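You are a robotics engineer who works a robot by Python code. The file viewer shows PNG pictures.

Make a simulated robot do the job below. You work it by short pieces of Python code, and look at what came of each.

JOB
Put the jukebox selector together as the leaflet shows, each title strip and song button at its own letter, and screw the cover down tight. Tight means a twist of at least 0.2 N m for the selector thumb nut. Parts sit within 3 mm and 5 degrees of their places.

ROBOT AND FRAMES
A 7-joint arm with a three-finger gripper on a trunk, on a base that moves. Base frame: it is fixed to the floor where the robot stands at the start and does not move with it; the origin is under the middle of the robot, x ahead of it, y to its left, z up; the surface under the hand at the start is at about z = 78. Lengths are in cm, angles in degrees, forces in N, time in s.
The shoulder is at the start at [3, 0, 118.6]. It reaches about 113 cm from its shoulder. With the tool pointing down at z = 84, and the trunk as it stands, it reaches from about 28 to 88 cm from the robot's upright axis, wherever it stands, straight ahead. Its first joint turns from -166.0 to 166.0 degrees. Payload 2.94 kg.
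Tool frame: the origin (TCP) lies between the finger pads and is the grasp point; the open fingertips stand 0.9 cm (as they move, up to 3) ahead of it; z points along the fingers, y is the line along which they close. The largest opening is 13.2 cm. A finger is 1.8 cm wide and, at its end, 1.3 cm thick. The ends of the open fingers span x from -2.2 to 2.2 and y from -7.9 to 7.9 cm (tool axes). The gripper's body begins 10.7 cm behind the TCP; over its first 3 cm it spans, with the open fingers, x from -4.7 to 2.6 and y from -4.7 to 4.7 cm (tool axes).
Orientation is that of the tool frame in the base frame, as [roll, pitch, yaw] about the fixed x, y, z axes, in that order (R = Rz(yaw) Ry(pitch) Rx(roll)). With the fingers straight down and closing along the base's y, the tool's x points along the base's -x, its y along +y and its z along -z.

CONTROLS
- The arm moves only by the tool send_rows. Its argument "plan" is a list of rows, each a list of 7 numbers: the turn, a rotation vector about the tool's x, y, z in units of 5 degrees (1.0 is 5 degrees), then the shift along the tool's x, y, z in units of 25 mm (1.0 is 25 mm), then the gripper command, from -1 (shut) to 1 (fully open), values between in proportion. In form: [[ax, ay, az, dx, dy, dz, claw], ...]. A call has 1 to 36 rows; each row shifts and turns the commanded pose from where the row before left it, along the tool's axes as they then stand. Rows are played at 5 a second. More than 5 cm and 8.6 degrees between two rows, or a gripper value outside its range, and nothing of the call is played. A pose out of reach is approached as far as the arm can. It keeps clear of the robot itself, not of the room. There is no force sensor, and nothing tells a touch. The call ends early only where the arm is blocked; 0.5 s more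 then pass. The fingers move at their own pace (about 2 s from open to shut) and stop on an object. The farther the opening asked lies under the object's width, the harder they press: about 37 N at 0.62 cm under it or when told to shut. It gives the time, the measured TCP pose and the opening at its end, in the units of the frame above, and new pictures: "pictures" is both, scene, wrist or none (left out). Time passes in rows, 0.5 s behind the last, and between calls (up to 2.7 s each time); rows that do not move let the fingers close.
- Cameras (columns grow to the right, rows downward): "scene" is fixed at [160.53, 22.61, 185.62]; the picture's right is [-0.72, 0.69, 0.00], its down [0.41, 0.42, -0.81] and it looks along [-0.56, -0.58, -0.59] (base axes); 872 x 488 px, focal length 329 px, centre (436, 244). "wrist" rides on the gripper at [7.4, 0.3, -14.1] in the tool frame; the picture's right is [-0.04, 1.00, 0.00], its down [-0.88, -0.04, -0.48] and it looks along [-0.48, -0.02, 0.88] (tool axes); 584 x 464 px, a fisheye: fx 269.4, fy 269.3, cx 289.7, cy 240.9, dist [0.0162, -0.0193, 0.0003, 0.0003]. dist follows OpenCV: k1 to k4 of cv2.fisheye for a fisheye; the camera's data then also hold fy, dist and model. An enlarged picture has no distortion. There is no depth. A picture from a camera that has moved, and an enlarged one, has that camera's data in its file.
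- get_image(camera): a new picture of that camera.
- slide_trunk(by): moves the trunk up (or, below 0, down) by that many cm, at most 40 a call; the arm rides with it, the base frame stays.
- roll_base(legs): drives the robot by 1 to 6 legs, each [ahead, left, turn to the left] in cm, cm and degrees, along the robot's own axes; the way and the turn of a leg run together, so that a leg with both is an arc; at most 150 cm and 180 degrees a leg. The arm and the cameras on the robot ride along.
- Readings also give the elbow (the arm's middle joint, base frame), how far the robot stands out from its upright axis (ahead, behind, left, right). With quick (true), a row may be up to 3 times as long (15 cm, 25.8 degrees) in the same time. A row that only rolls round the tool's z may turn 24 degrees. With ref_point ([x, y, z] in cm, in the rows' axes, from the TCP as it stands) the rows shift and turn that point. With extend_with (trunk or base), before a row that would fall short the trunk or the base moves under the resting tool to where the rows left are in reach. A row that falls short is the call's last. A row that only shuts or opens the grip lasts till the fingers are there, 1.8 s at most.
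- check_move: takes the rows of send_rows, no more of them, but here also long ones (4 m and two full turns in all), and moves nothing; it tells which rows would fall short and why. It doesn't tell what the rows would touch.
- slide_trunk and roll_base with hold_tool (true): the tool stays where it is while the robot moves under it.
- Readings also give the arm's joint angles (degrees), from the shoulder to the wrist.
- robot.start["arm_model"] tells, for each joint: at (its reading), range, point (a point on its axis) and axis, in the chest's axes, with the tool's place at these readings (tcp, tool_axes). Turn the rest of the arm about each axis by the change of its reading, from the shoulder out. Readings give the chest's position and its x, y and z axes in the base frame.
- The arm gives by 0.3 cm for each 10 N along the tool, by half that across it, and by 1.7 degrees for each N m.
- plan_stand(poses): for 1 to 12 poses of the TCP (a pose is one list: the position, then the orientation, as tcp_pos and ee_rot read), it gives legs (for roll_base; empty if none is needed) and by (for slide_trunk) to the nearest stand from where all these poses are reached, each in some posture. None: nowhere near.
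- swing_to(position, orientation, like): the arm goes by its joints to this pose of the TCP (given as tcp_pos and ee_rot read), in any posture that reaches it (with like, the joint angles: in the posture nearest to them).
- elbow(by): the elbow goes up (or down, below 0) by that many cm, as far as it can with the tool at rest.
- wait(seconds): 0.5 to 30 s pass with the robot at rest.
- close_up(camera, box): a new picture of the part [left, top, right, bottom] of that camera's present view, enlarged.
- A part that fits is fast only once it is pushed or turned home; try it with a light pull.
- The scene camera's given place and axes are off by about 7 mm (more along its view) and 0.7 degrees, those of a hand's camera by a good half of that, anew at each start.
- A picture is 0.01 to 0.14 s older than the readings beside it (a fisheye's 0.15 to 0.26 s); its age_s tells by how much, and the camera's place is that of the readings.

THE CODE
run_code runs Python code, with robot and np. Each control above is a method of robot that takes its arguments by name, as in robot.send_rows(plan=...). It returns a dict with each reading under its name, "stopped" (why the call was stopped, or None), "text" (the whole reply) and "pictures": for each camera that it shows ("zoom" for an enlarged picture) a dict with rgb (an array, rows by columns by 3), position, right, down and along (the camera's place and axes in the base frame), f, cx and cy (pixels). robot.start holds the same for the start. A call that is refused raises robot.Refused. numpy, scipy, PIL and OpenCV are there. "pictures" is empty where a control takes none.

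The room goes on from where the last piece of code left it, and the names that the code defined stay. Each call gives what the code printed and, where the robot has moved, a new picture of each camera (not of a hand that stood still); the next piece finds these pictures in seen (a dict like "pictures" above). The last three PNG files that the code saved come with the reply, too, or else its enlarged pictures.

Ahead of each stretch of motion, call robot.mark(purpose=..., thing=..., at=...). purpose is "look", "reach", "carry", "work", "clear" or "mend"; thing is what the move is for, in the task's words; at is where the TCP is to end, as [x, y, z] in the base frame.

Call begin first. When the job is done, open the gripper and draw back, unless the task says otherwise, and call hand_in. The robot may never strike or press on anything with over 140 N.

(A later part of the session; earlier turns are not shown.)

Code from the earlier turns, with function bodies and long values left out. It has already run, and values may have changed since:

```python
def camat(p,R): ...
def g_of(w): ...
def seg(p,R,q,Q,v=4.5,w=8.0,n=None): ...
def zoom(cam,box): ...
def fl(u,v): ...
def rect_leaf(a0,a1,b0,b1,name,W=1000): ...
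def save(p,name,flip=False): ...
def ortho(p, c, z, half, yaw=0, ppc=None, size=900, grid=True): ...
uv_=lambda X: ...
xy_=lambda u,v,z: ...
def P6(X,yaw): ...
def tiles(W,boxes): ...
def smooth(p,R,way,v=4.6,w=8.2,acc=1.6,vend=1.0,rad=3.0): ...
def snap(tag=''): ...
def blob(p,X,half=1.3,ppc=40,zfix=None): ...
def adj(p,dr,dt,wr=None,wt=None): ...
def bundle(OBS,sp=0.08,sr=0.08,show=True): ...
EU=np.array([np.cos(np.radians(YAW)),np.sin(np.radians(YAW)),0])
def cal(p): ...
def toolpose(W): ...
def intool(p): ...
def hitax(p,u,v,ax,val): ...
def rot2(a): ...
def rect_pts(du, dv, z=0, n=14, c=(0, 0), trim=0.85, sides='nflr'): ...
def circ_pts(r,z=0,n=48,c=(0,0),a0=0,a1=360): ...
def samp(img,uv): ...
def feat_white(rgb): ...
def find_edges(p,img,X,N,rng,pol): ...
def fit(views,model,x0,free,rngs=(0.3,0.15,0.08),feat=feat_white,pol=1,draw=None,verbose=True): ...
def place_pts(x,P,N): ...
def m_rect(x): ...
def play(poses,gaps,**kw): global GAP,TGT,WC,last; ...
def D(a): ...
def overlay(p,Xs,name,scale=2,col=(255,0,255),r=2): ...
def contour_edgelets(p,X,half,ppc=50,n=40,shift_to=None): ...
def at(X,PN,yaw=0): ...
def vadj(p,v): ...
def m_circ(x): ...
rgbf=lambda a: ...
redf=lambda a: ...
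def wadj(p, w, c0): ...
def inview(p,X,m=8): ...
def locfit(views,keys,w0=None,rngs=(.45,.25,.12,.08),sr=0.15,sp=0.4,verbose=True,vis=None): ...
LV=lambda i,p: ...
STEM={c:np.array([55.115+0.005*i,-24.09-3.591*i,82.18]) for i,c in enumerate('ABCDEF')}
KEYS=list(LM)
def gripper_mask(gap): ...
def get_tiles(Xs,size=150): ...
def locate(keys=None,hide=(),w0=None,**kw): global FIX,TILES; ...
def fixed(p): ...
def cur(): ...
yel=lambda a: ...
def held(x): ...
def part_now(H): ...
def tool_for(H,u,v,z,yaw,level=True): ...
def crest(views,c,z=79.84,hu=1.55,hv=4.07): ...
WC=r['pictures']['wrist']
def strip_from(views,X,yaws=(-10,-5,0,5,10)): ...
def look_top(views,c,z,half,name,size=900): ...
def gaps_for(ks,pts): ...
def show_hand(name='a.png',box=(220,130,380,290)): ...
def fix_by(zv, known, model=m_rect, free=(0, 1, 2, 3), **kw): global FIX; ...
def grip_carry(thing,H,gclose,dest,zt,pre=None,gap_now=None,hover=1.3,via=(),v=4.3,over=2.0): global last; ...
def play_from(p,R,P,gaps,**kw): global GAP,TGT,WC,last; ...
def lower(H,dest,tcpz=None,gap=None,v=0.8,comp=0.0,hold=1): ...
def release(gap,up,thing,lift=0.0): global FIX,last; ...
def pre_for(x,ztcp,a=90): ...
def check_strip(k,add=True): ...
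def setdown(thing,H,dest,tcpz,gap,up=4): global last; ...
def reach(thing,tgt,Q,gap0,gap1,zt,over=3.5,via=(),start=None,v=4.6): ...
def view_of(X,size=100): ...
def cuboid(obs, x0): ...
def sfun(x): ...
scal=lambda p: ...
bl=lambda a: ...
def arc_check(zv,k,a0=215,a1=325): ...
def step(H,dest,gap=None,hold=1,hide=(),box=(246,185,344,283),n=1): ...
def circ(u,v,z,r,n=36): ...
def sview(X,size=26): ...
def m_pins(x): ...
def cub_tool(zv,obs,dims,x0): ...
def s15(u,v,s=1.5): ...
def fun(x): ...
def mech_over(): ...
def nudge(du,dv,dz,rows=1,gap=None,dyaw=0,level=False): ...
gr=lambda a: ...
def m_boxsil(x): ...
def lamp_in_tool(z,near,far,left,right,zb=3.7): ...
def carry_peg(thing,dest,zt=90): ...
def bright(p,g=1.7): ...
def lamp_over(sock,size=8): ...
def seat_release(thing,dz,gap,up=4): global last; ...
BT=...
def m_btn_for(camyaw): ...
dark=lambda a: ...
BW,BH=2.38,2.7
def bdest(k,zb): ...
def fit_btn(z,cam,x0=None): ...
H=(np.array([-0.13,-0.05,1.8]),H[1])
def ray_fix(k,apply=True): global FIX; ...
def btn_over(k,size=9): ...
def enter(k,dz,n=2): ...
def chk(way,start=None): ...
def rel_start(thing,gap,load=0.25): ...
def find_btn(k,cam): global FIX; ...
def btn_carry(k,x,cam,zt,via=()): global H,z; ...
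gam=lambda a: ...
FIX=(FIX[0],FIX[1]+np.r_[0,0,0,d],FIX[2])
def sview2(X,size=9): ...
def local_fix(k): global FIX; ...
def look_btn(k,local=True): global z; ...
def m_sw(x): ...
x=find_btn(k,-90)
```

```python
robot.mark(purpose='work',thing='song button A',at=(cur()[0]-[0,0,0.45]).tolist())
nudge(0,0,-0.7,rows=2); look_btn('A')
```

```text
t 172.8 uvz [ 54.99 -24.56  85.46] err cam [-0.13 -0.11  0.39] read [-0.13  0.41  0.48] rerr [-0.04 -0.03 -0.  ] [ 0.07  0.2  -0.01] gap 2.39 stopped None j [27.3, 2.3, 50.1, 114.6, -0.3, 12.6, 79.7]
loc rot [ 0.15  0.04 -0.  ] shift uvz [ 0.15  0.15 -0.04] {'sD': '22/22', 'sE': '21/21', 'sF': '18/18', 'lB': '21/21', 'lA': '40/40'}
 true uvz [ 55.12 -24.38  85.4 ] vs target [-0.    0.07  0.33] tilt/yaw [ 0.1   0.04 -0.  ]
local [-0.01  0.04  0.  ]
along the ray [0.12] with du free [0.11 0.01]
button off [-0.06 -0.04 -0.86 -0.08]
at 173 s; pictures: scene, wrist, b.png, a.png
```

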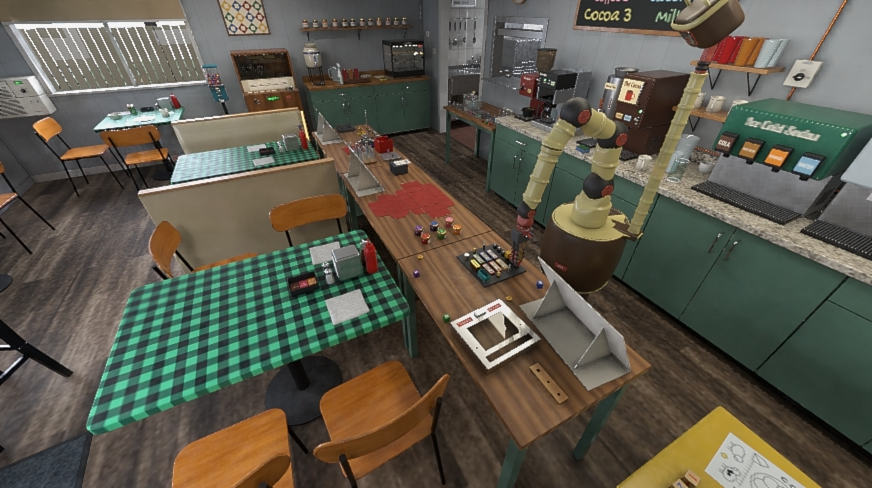

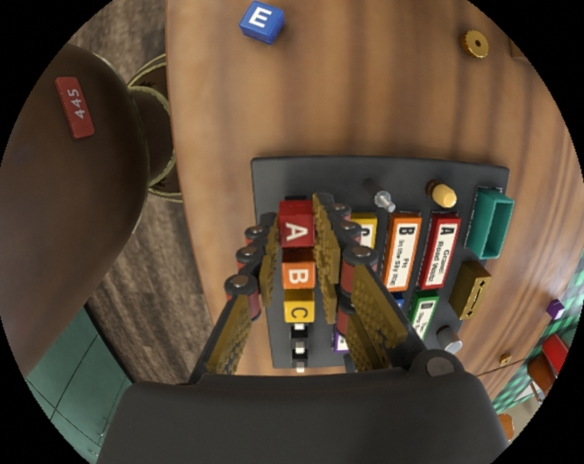

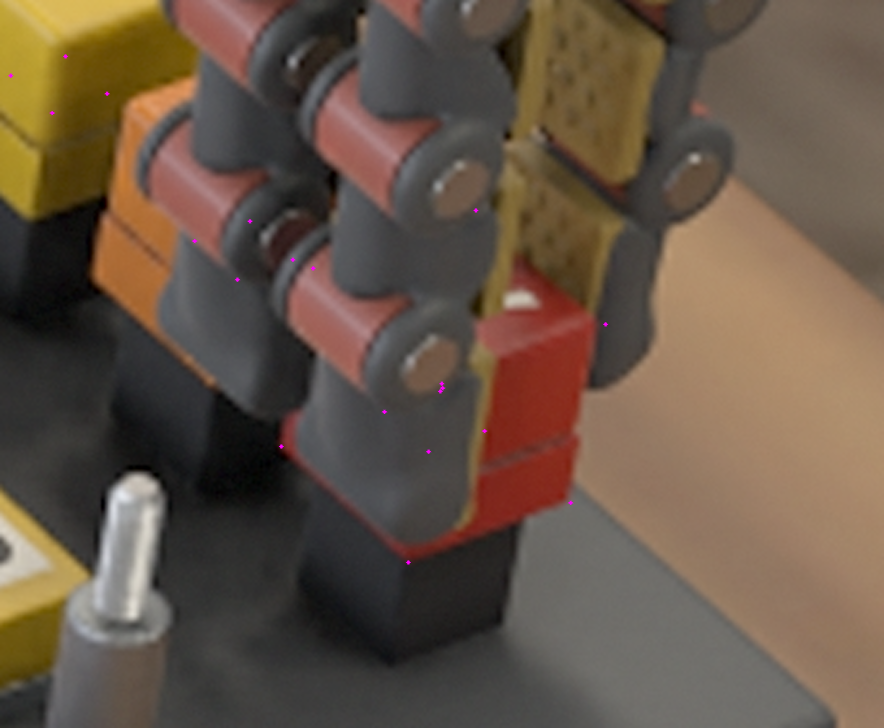

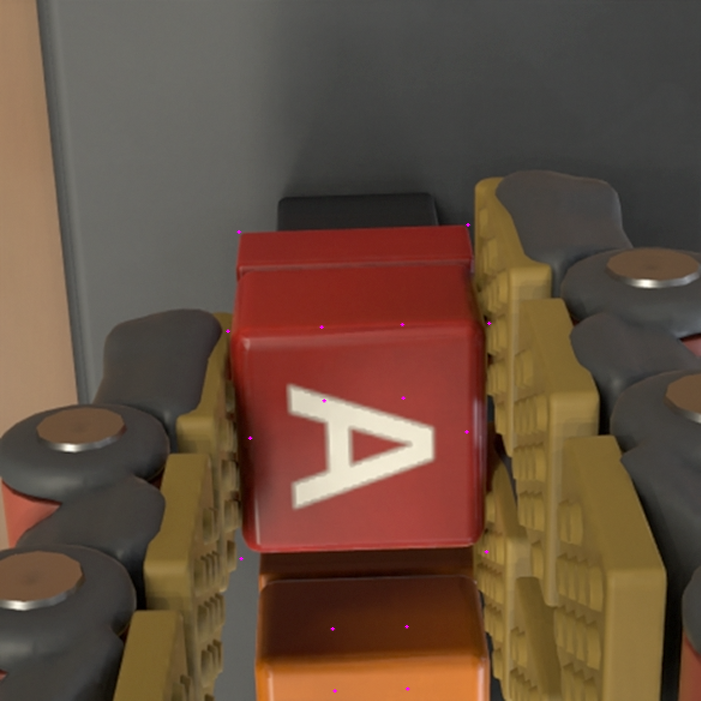

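```python
VA=cal(WC); VA_fix=FIX
nl_view=zoom('wrist',[430,0,530,84]) if False else None
s=rel_start('song button A',3.4); KEYS.remove('sA')
k='F'; x=BT[k]
reach('song button F',xy_(x[0],x[1],83.2),D(x[3]-90),3.4,3.9,89,start=s)
z=show_hand(box=(246,180,344,278)); x=find_btn(k,-90); print(x)
```

```text
released, gap 3.37 t 173.7
t 177.9 uvz [100.33 -42.16  83.19] err cam [-0.27  0.29 -0.01] rerr [0.1  0.25 0.4 ] gap 3.92 stopped None j [33.9, 70.7, 11.6, 34.3, -0.1, 63.3, 71.4]
fit [100.69 -42.34  80.84   1.18   2.38   2.7 ] med res 0.4 inl 42 / 48
tool [100.24 -42.27  83.15] button in tool [-0.19  0.37  2.35]
[100.6  -42.45  80.8    1.18   2.38   2.7 ]
at 178 s; pictures: scene, wrist, a.png, c.png
```

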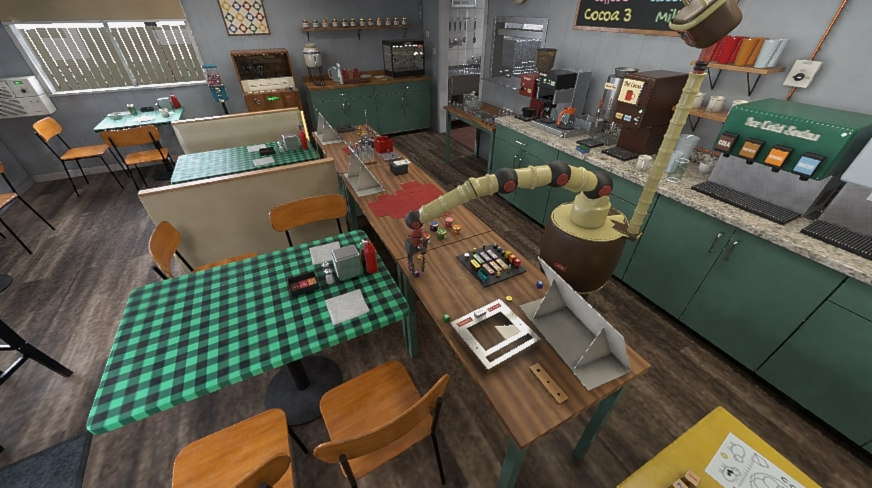

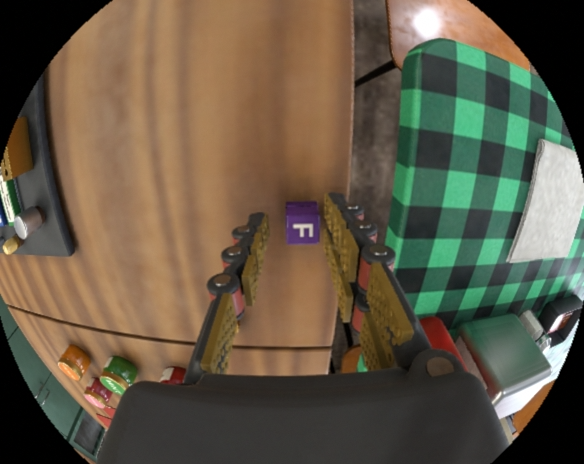

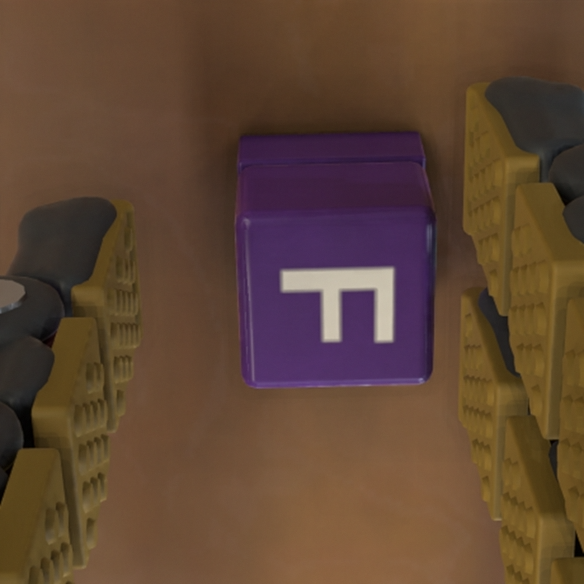

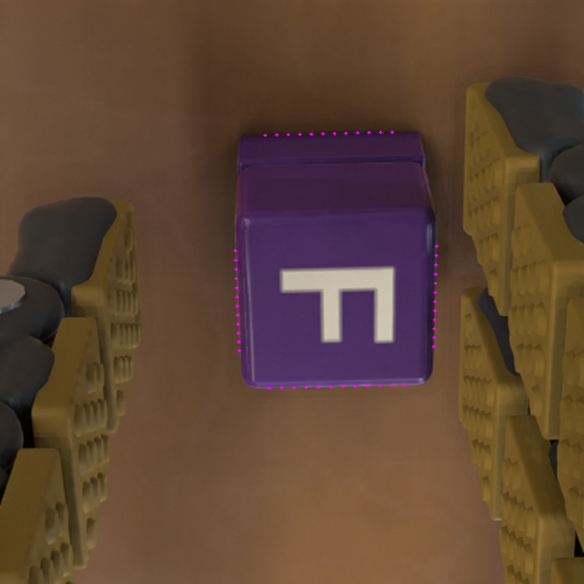

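```python
btn_carry('F',x,-90,90.6)
```

```text
gap after closing 2.41
t 184.5 uvz [ 55.16 -41.95  87.76] err cam [0.02 0.09 0.13] rerr [-0.09 -0.22  0.07] gap 2.41 stopped None j [51.6, 6.2, 45.9, 106.8, 0.2, 20.7, 55.4]
loc rot [ 0.12  0.12 -0.13] shift uvz [ 0.08  0.29 -0.09] {'sD': '24/24', 'sE': '23/24', 'lC': '40/40', 'lB': '40/40', 'lF': '40/40', 'lA': '40/40', 'lE': '40/40', 'lD': '40/40'}
 true uvz [ 55.18 -41.64  87.66] vs target [0.04 0.4  0.03] tilt/yaw [ 0.06 -0.09 -0.05]
fit [ 55.12 -41.61  85.87  -0.45   2.38   2.7 ] med res 0.38 inl 35 / 47
in tool [ 0.03 -0.06  1.79]
along the ray [0.26] with du free [-0.01  0.23]
button off [-0.01  0.32  0.76 -0.45]
at 185 s; pictures: scene, wrist, c.png, b.png, a.png
```

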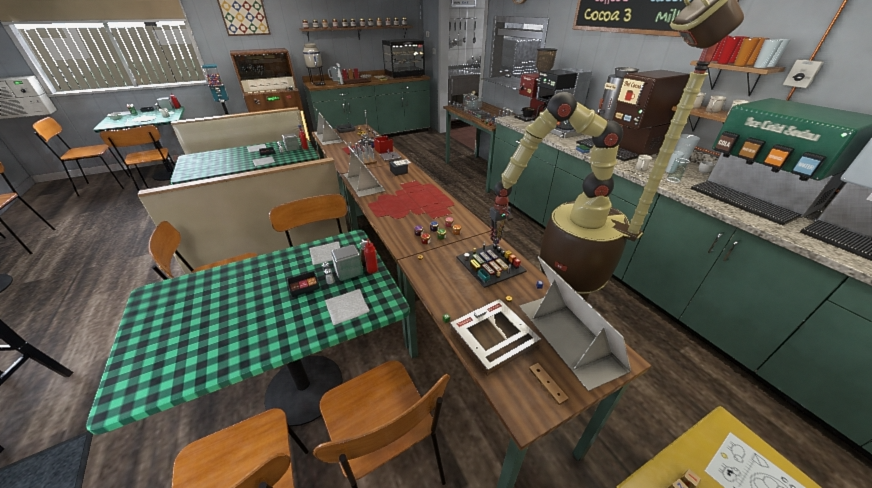

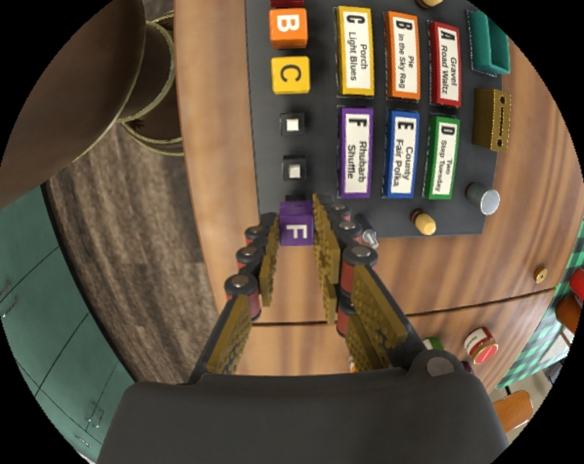

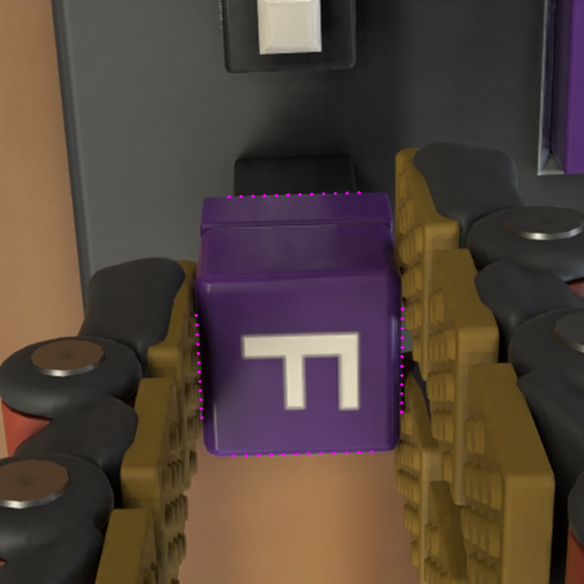

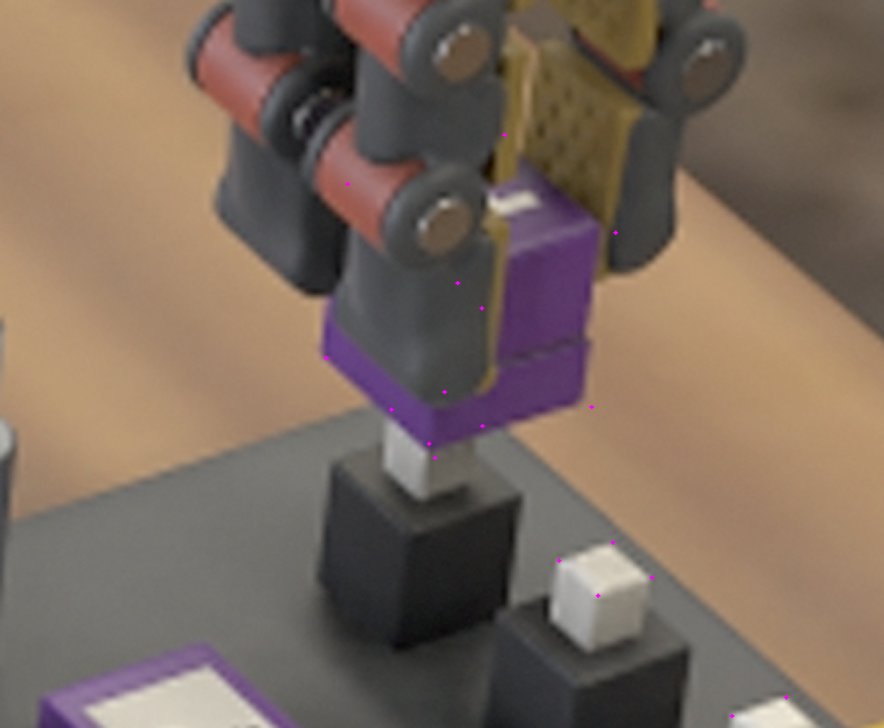

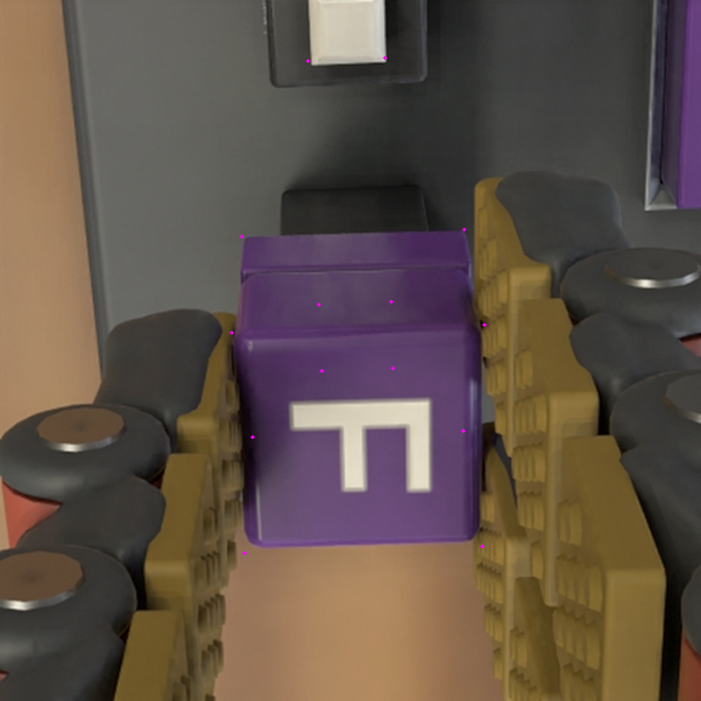

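```python
lower(H,bdest('F',82.45),comp=0.1); look_btn('F')
```

```text
t 185.4 uvz [ 55.15 -42.24  87.11] err cam [-0.05 -0.17  0.27] read [0.13 0.22 0.32] rerr [-0.18 -0.14 -0.33] [-0.25 -0.13 -0.57] gap 2.41 stopped None j [51.9, 7.0, 46.2, 106.2, 0.2, 20.2, 55.1]
loc rot [ 0.25  0.07 -0.16] shift uvz [ 0.22  0.17 -0.12] {'sD': '24/24', 'sE': '24/24', 'lC': '40/40', 'lB': '40/40', 'lF': '40/40', 'lA': '40/40', 'lE': '40/40', 'lD': '40/40'}
 true uvz [ 55.31 -42.01  86.95] vs target [0.11 0.06 0.11] tilt/yaw [ 0.09 -0.05 -0.49]
local [-0.02 -0.01  0.  ]
along the ray [0.05] with du free [-0.01  0.07]
button off [ 0.09  0.04  0.23 -0.49]
at 185 s; pictures: scene, wrist, b.png, a.png
```

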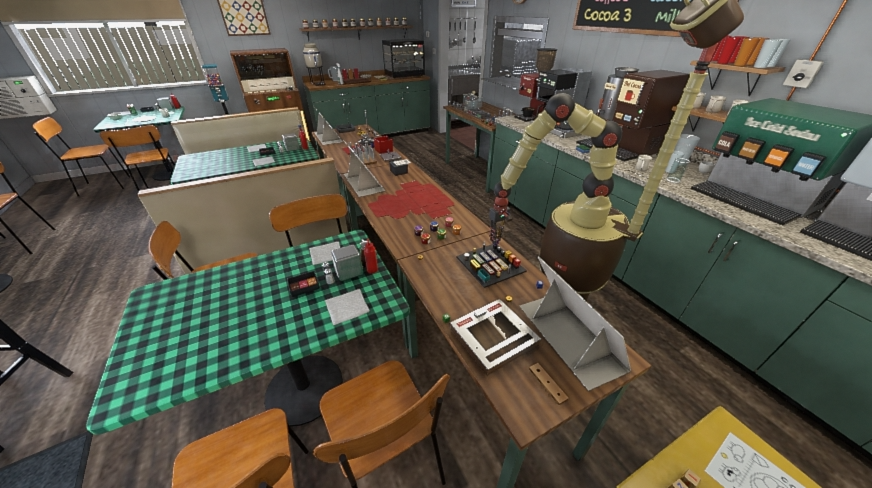

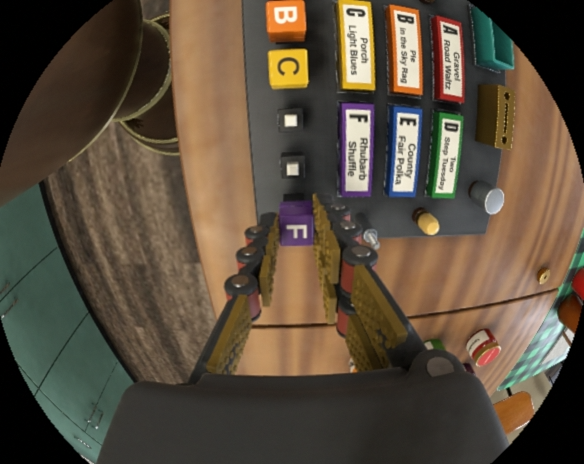

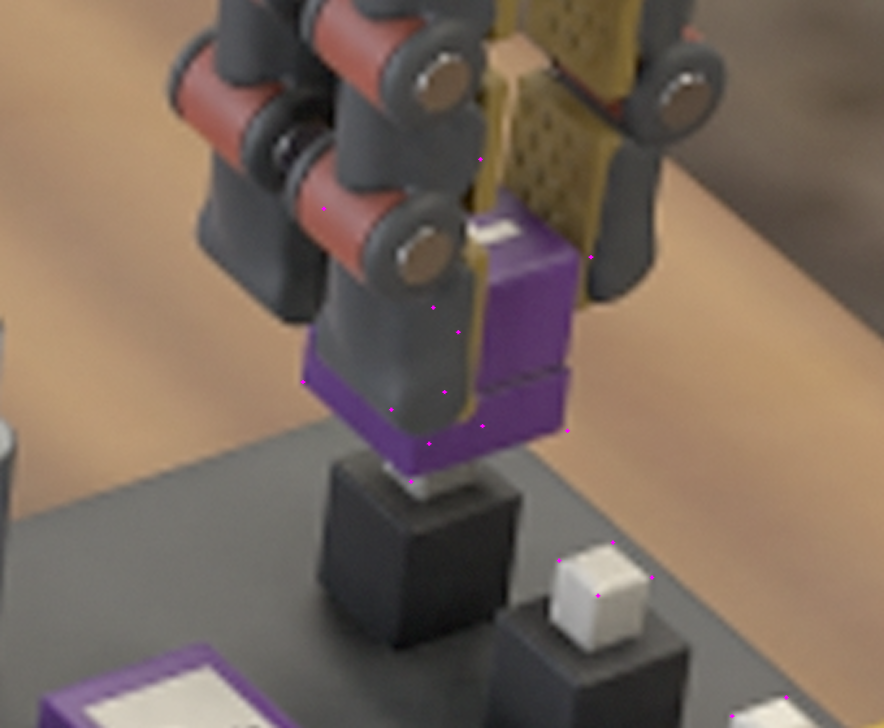

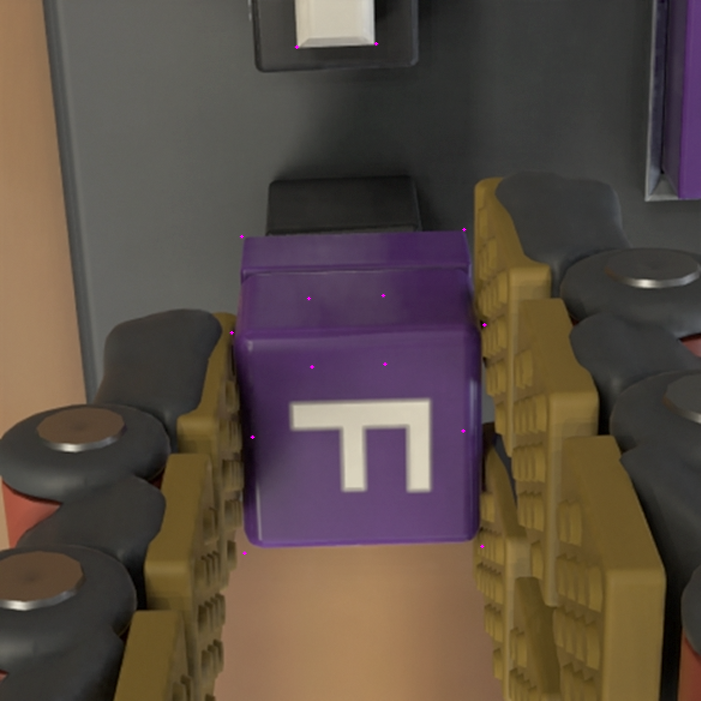

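```python
NUTV={'R':[],'L':[]}
def grab_view(X,size=4.5):
    return view_of(X) if False else None
enter('F',0.65); look_btn('F',local=False)
```

```text
t 186.8 uvz [ 55.3  -42.3   86.35] err cam [ 0.09 -0.22  0.1 ] read [0.14 0.07 0.19] rerr [-0.18  0.04  0.53] [-0.07  0.08  0.52] gap 2.41 stopped None j [52.0, 7.9, 46.5, 105.6, 0.1, 19.8, 54.5]
loc rot [ 0.29  0.14 -0.01] shift uvz [0.03 0.14 0.  ] {'sD': '24/24', 'sE': '24/24', 'lC': '35/35', 'lB': '40/40', 'lF': '40/40', 'lA': '39/40', 'lE': '40/40', 'lD': '35/40'}
 true uvz [ 55.27 -42.1   86.32] vs target [ 0.07 -0.02  0.07] tilt/yaw [0.05 0.2  0.52]
along the ray [0.11] with du free [0.08 0.02]
button off [ 0.06 -0.07 -0.44  0.03]
at 187 s; pictures: scene, wrist, b.png, a.png
```

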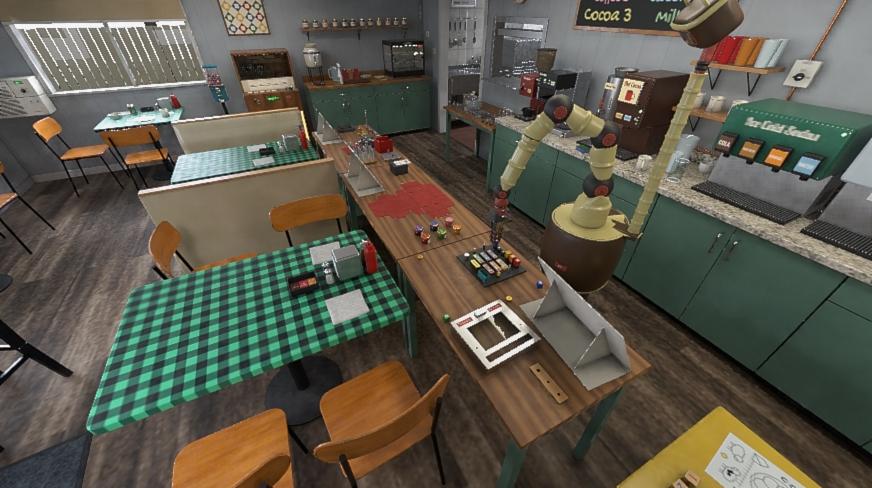

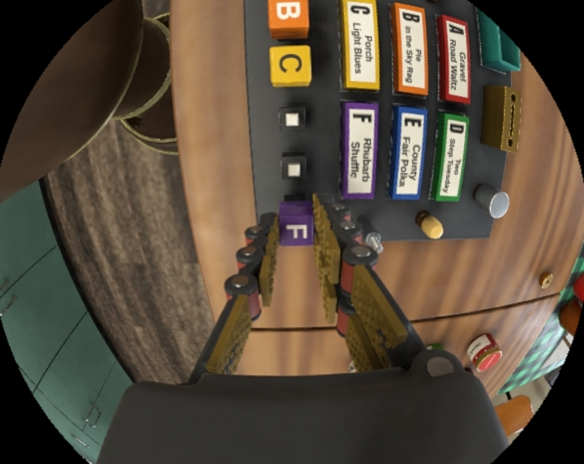

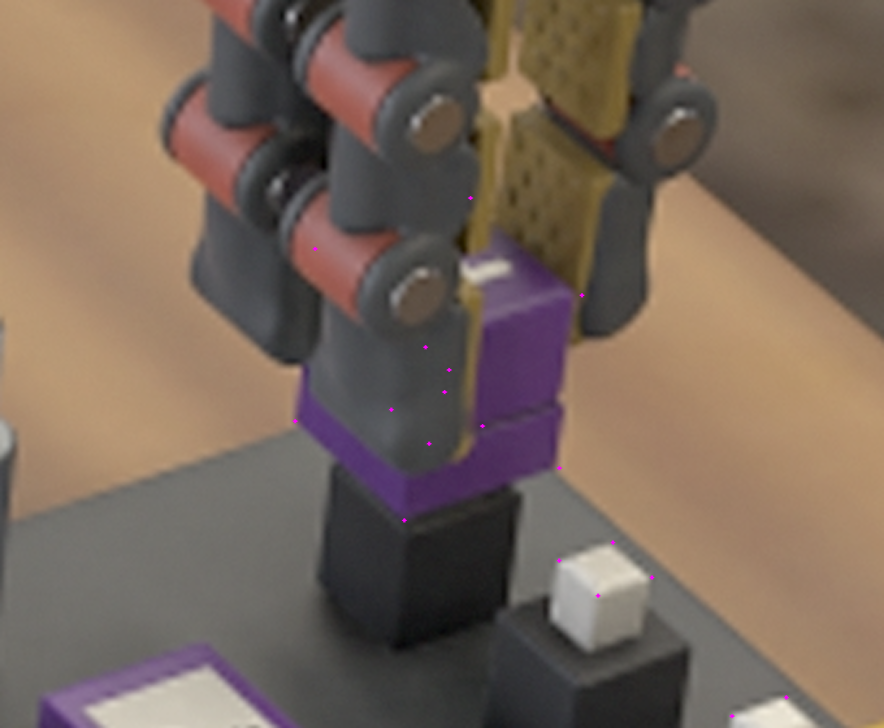

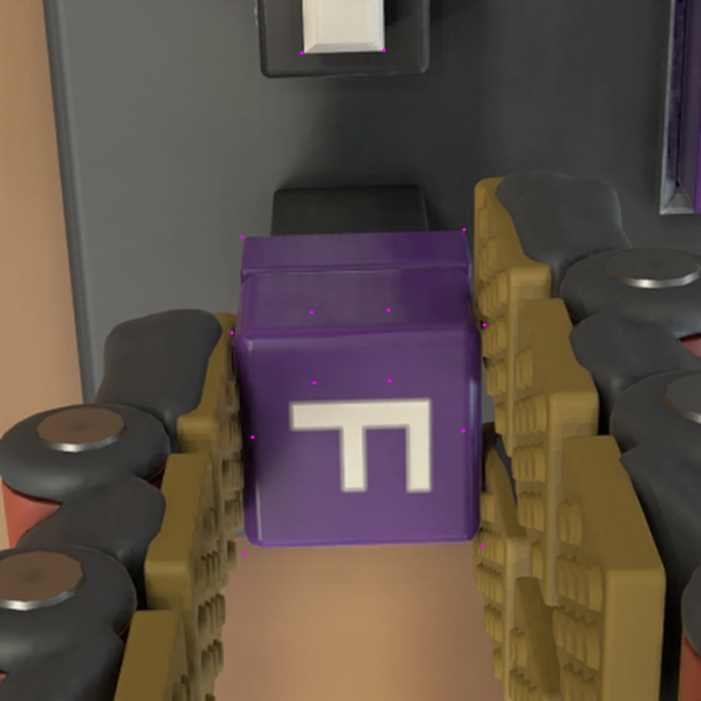

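```python
robot.mark(purpose='work',thing='song button F',at=(cur()[0]-[0,0,0.4]).tolist())
nudge(0,0,-0.7,rows=2); look_btn('F')
STUDR2=[view_of(xy_(61.1,-43.74,83.5),80)]
NUTV['R'].append(view_of(xy_(93.5,-53.5,78.8),80))
```

```text
t 187.6 uvz [ 55.11 -42.21  85.94] err cam [-0.16 -0.07  0.41] read [-0.11  0.2   0.52] rerr [-0.07 -0.04  0.13] [-0.15 -0.01  0.1 ] gap 2.41 stopped None j [52.0, 8.7, 46.7, 105.1, -0.1, 19.6, 54.7]
loc rot [ 0.04  0.13 -0.08] shift uvz [ 0.19  0.14 -0.06] {'sD': '24/24', 'sE': '22/24', 'lC': '34/35', 'lB': '39/40', 'lF': '40/40', 'lA': '40/40', 'lE': '40/40', 'lD': '40/40'}
 true uvz [ 55.26 -42.07  85.88] vs target [-0.02  0.07  0.36] tilt/yaw [-0.06  0.07  0.04]
local [-0.03 -0.02  0.  ]
along the ray [0.14] with du free [ 0.2  -0.06]
button off [ 0.02 -0.07 -0.92  0.07]
at 188 s; pictures: scene, wrist, b.png, a.png
```

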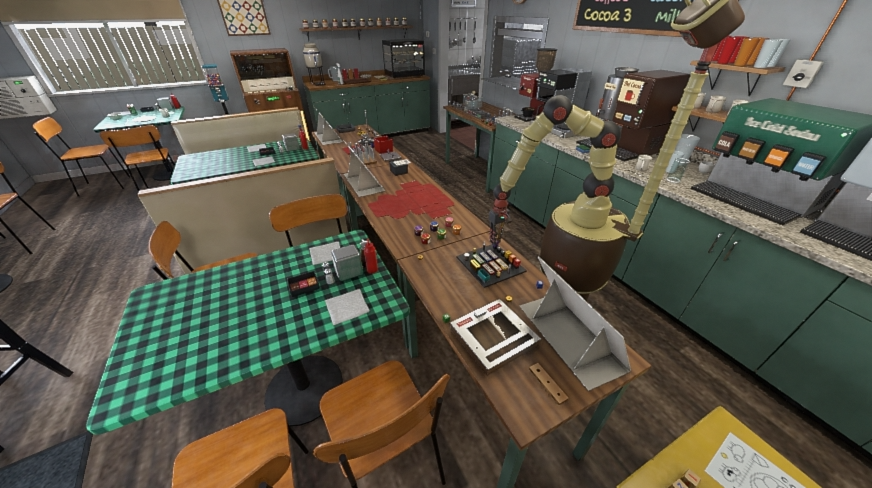

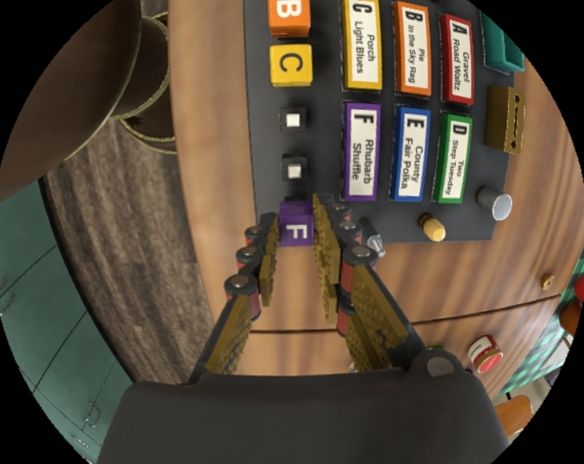

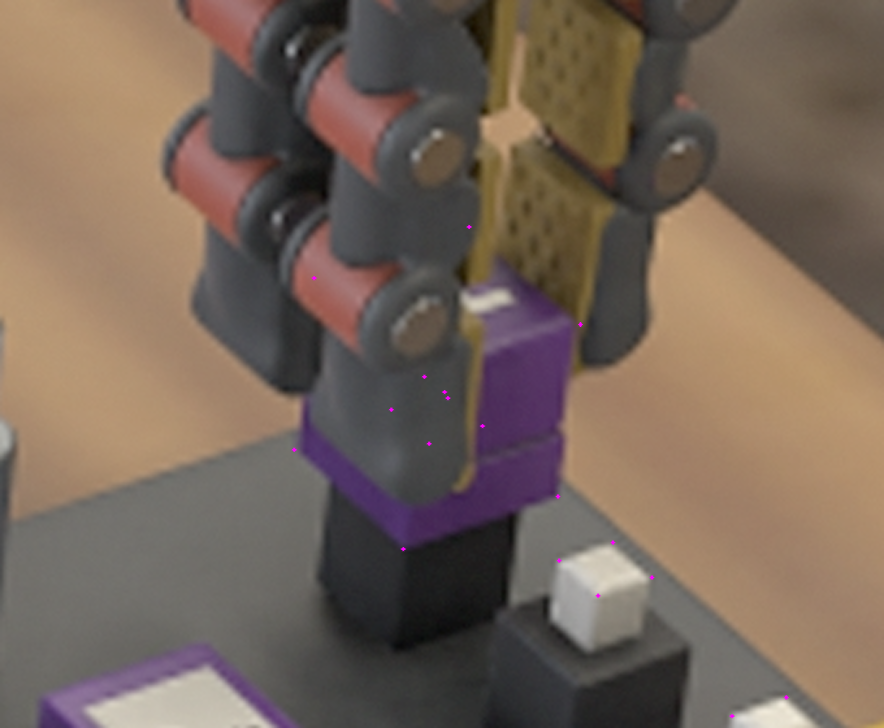

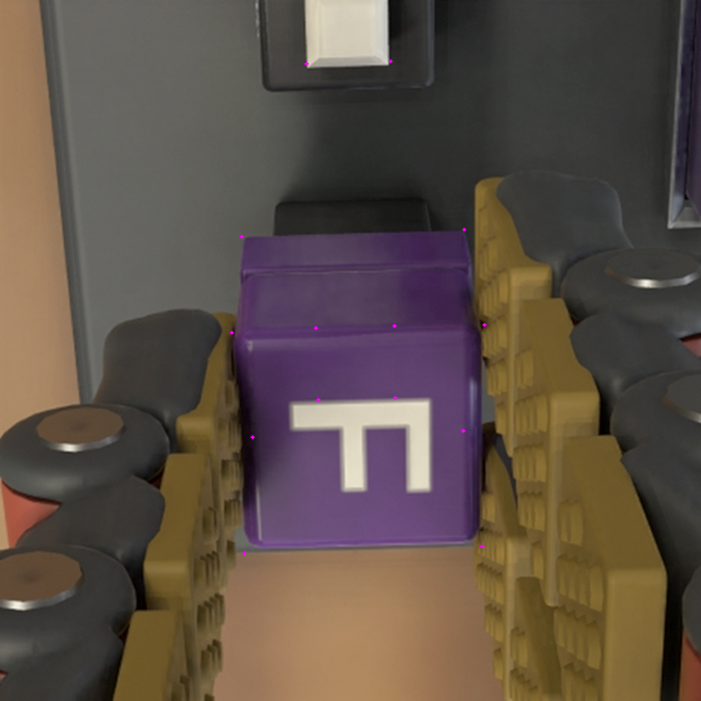

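```python
s=rel_start('song button F',3.4); KEYS.remove('sF')
k='E'; x=BT[k]
reach('song button E',xy_(x[0],x[1],83.1),D(x[3]-90),3.4,3.9,89.3,start=s)
z=show_hand(box=(246,180,344,278)); x=find_btn(k,-90); print(x)
```

```text
released, gap 3.41 t 188.9
t 192.3 uvz [53.52 -9.24 83.03] err cam [ 0.42  0.01 -0.07] rerr [-0.26 -0.22 -0.2 ] gap 3.9 stopped None j [1.7, 3.3, 52.7, 114.0, -1.5, 9.6, 44.6]
fit [53.07 -9.63 80.61 60.92  2.38  2.7 ] med res 0.23 inl 42 / 48
tool [53.55 -8.86 83.21] button in tool [ 0.23 -0.56  2.41]
[53.1  -9.25 80.8  60.92  2.38  2.7 ]
at 192 s; pictures: scene, wrist, a.png, c.png
```

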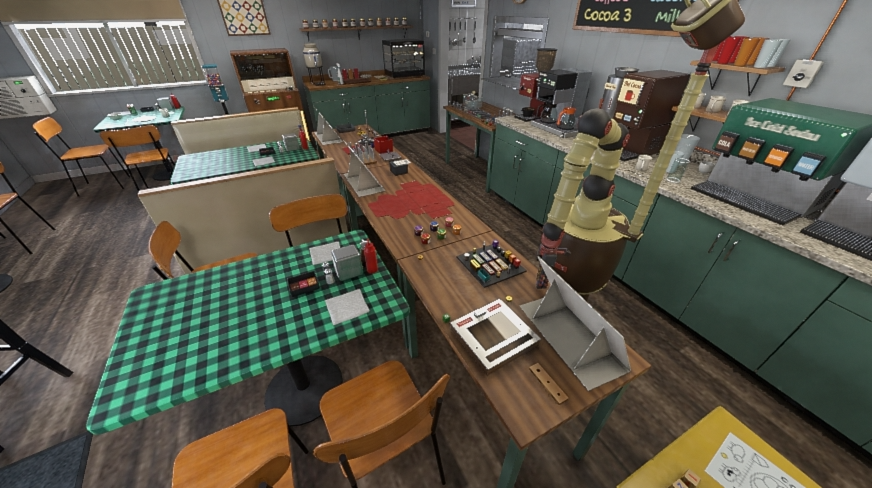

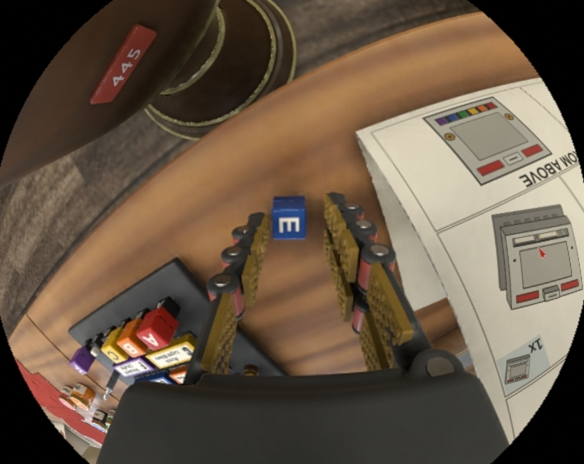

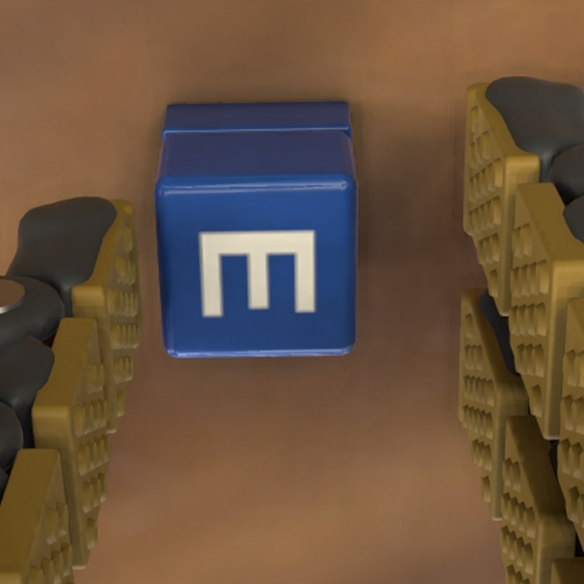

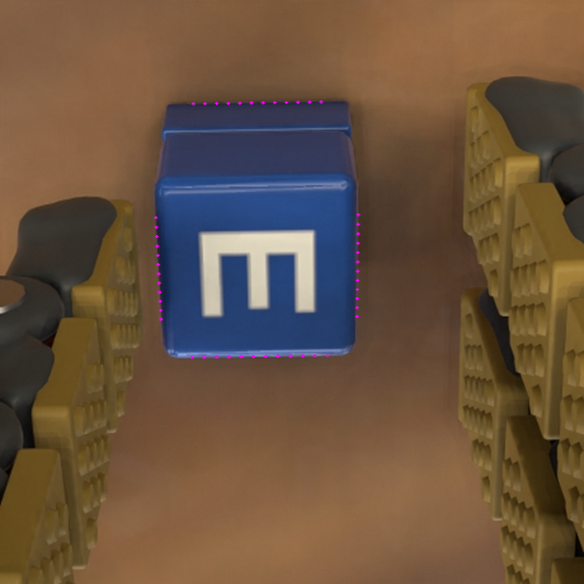

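```python
btn_carry('E',x,-90,90.2)
```

```text
gap after closing 2.39
t 198.2 uvz [ 54.69 -39.1   87.74] err cam [-0.44 -0.64  0.11] rerr [-0.05  0.03 -0.05] gap 2.39 stopped None j [48.6, 4.4, 45.9, 109.7, 0.0, 19.7, 58.5]
loc rot [ 0.15  0.08 -0.05] shift uvz [ 0.23  0.   -0.16] {'sD': '24/24', 'lC': '40/40', 'lB': '40/40', 'lF': '28/28', 'lA': '40/40', 'lE': '40/40', 'lD': '40/40'}
 true uvz [ 54.89 -39.06  87.57] vs target [-0.25 -0.61 -0.06] tilt/yaw [ 0.06  0.13 -0.1 ]
fit [ 54.83 -38.93  85.95  -0.56   2.38   2.7 ] med res 0.33 inl 43 / 48
in tool [ 0.13 -0.06  1.62]
along the ray [0.08] with du free [ 0.17 -0.11]
button off [-0.31 -0.51  1.   -0.56]
at 198 s; pictures: scene, wrist, c.png, b.png, a.png
```

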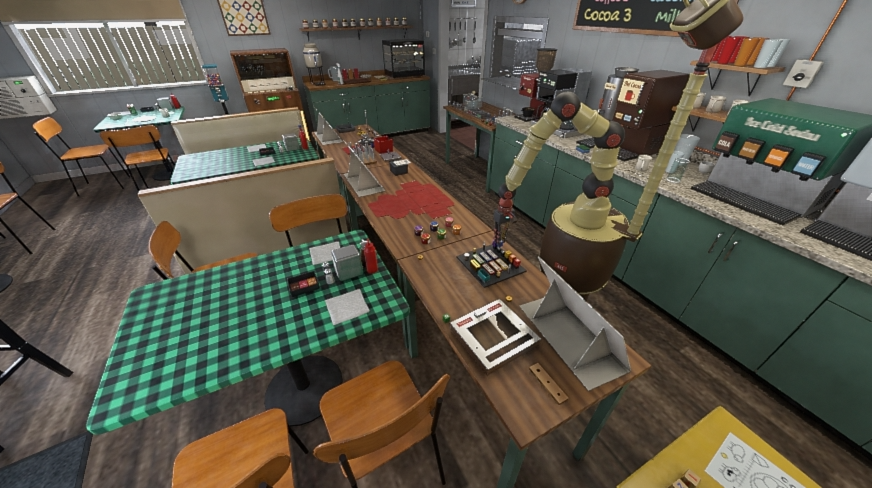

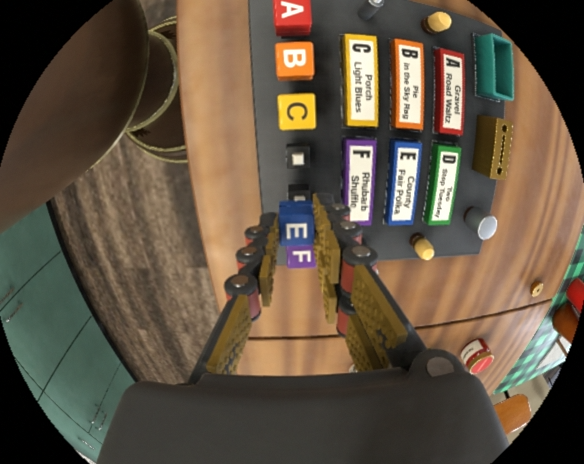

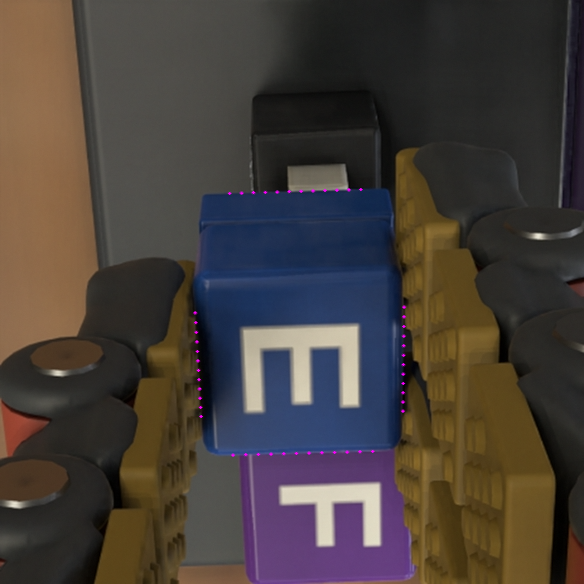

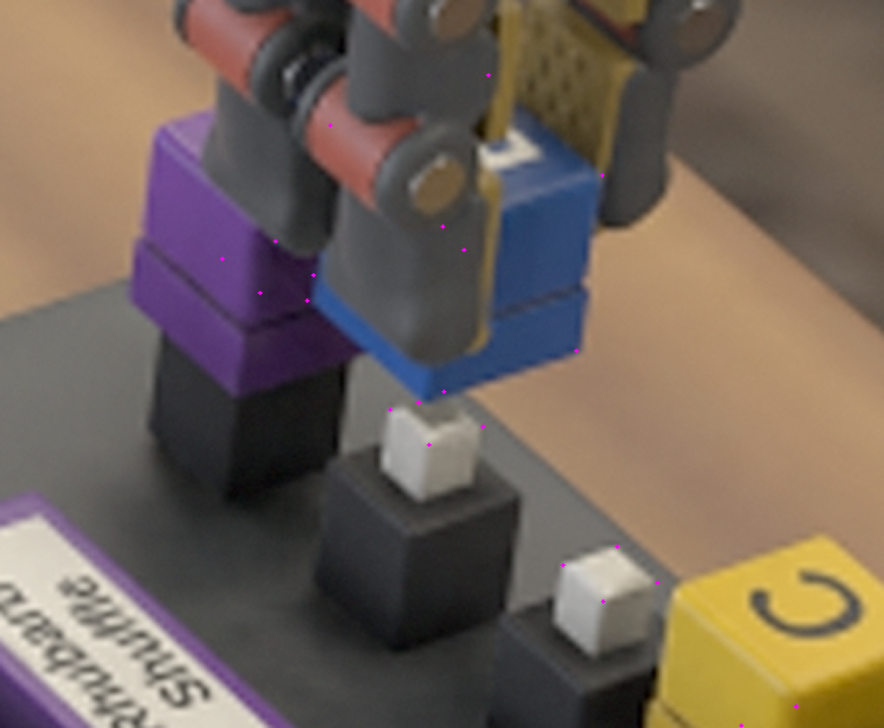

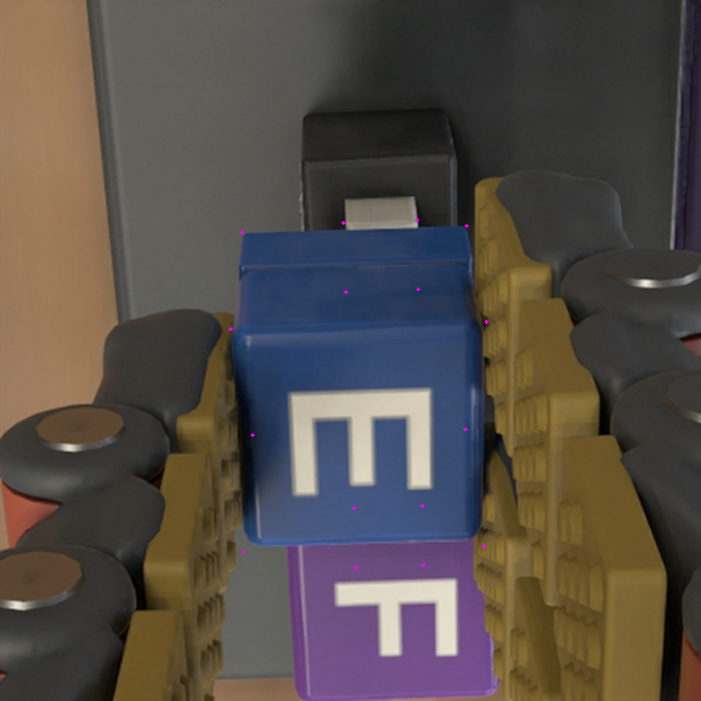

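```python
lower(H,bdest('E',82.45),comp=0.1); look_btn('E')
```

```text
t 199.0 uvz [ 55.02 -38.65  86.74] err cam [-0.17 -0.07  0.07] read [0.14 0.3  0.21] rerr [-0.03  0.09  0.06] [0.03 0.1  0.07] gap 2.39 stopped None j [47.7, 5.4, 46.5, 109.1, 0.0, 18.9, 59.0]
loc rot [ 0.22  0.11 -0.07] shift uvz [0.15 0.13 0.05] {'sD': '24/24', 'lC': '40/40', 'lB': '40/40', 'lF': '24/25', 'lA': '40/40', 'lE': '40/40', 'lD': '40/40'}
 true uvz [ 55.12 -38.48  86.77] vs target [-0.07  0.11  0.1 ] tilt/yaw [ 0.12  0.25 -0.01]
local [-0.03 -0.    0.  ]
along the ray [0.45] with du free [ 0.47 -0.03]
button off [-0.11 -0.08 -0.13 -0.01]
at 199 s; pictures: scene, wrist, b.png, a.png
```

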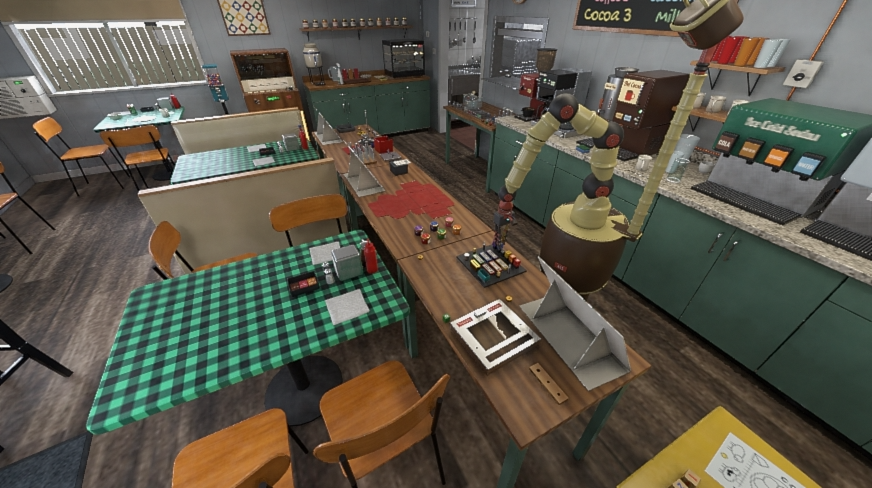

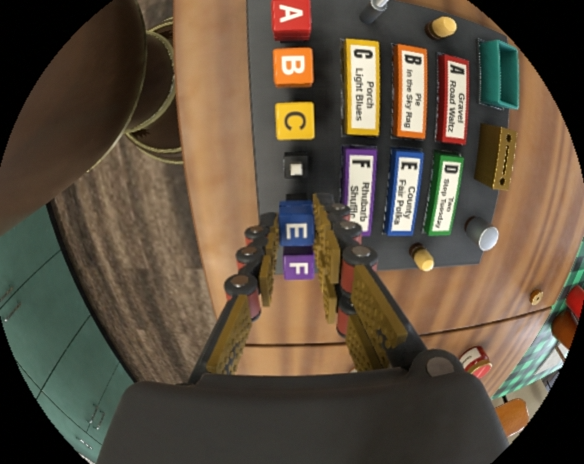

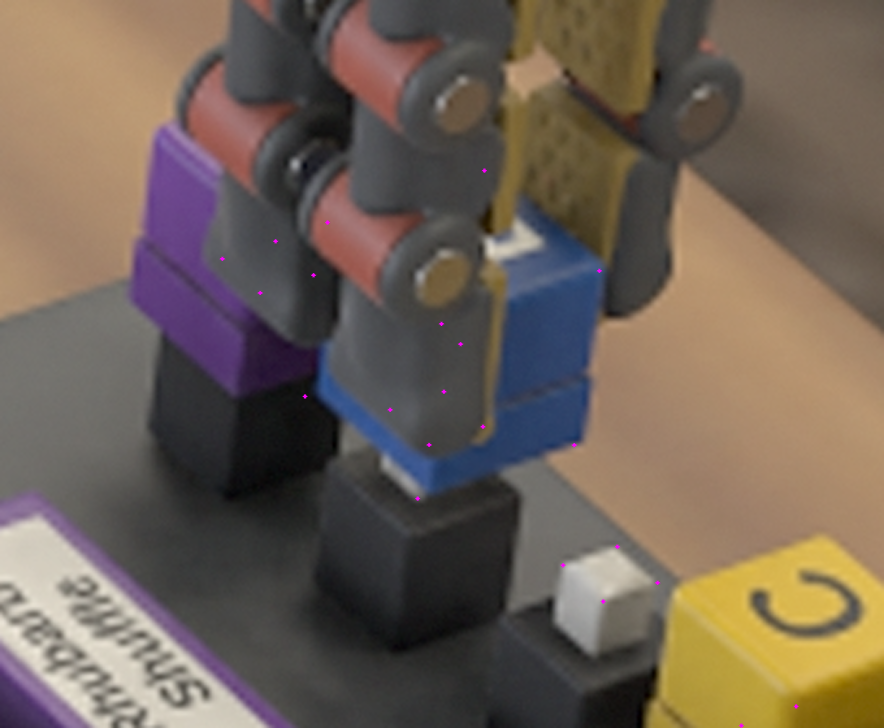

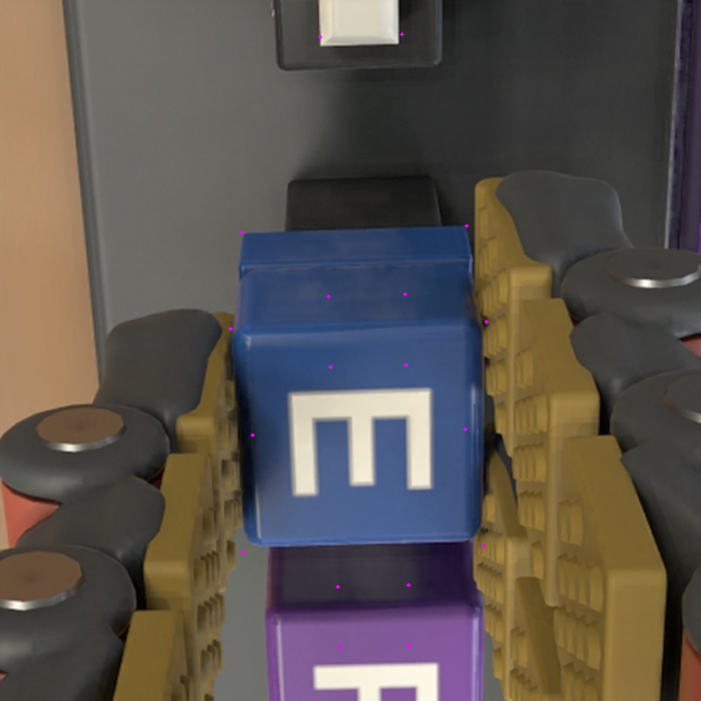

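```python
def colfeat(k):
    if k=='E': return lambda a:np.clip((a[...,2].astype(np.float32)-a[...,0])/(a.astype(np.float32).sum(2)+40)*600,0,160)[...,None].repeat(3,2)
    if k=='D': return lambda a:np.clip((a[...,1].astype(np.float32)-a[...,0])/(a.astype(np.float32).sum(2)+40)*600,0,120)[...,None].repeat(3,2)
def ray_fix2(k,apply=True):
    global FIX
    S=STEM[k]; sv=sview2(xy_(S[0],S[1],83)); p,R=cur(); Rr=R*H[1]; B=p+R.apply(H[0]); d=B-fixed(WC)['position']; d/=np.linalg.norm(d)
    M=Rr.as_matrix(); P=[];N=[]
    for ax,sg in((0,1),(1,1)):
        for t in np.linspace(-.8,.8,14)*BW/2:
            v=np.zeros(3); v[ax]=sg*BW/2; v[1-ax]=t; v[2]=-BH; n=np.zeros(3); n[ax]=sg; P.append(v);N.append(n)
    P=np.array(P)@M.T;N=np.array(N)@M.T
    g=colfeat(k)
    x=fit([sv],lambda x:(B+d*x[0]+P,N),[0.0],[0],feat=g,pol=0,rngs=(.45,.25,.15),verbose=False)
    x2=fit([sv],lambda x:(B+d*x[0]+x[1]*EU+P,N),[x[0],0],[0,1],feat=g,pol=0,rngs=(.2,.15),verbose=False)
    print('along the ray',x.round(2),'with du free',x2.round(2))
    if apply: FIX=(FIX[0],FIX[1]+np.r_[0,0,0,d*x[0]],FIX[2])
    print('button off',part_now(H)-bdest(k,82.18))
ray_fix2('E'); btn_over('E')
```

```text
along the ray [-0.14] with du free [-0.04 -0.14]
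button off [-0.11 -0.02 -0.01 -0.01]
at 199 s; pictures: b.png, a.png
```

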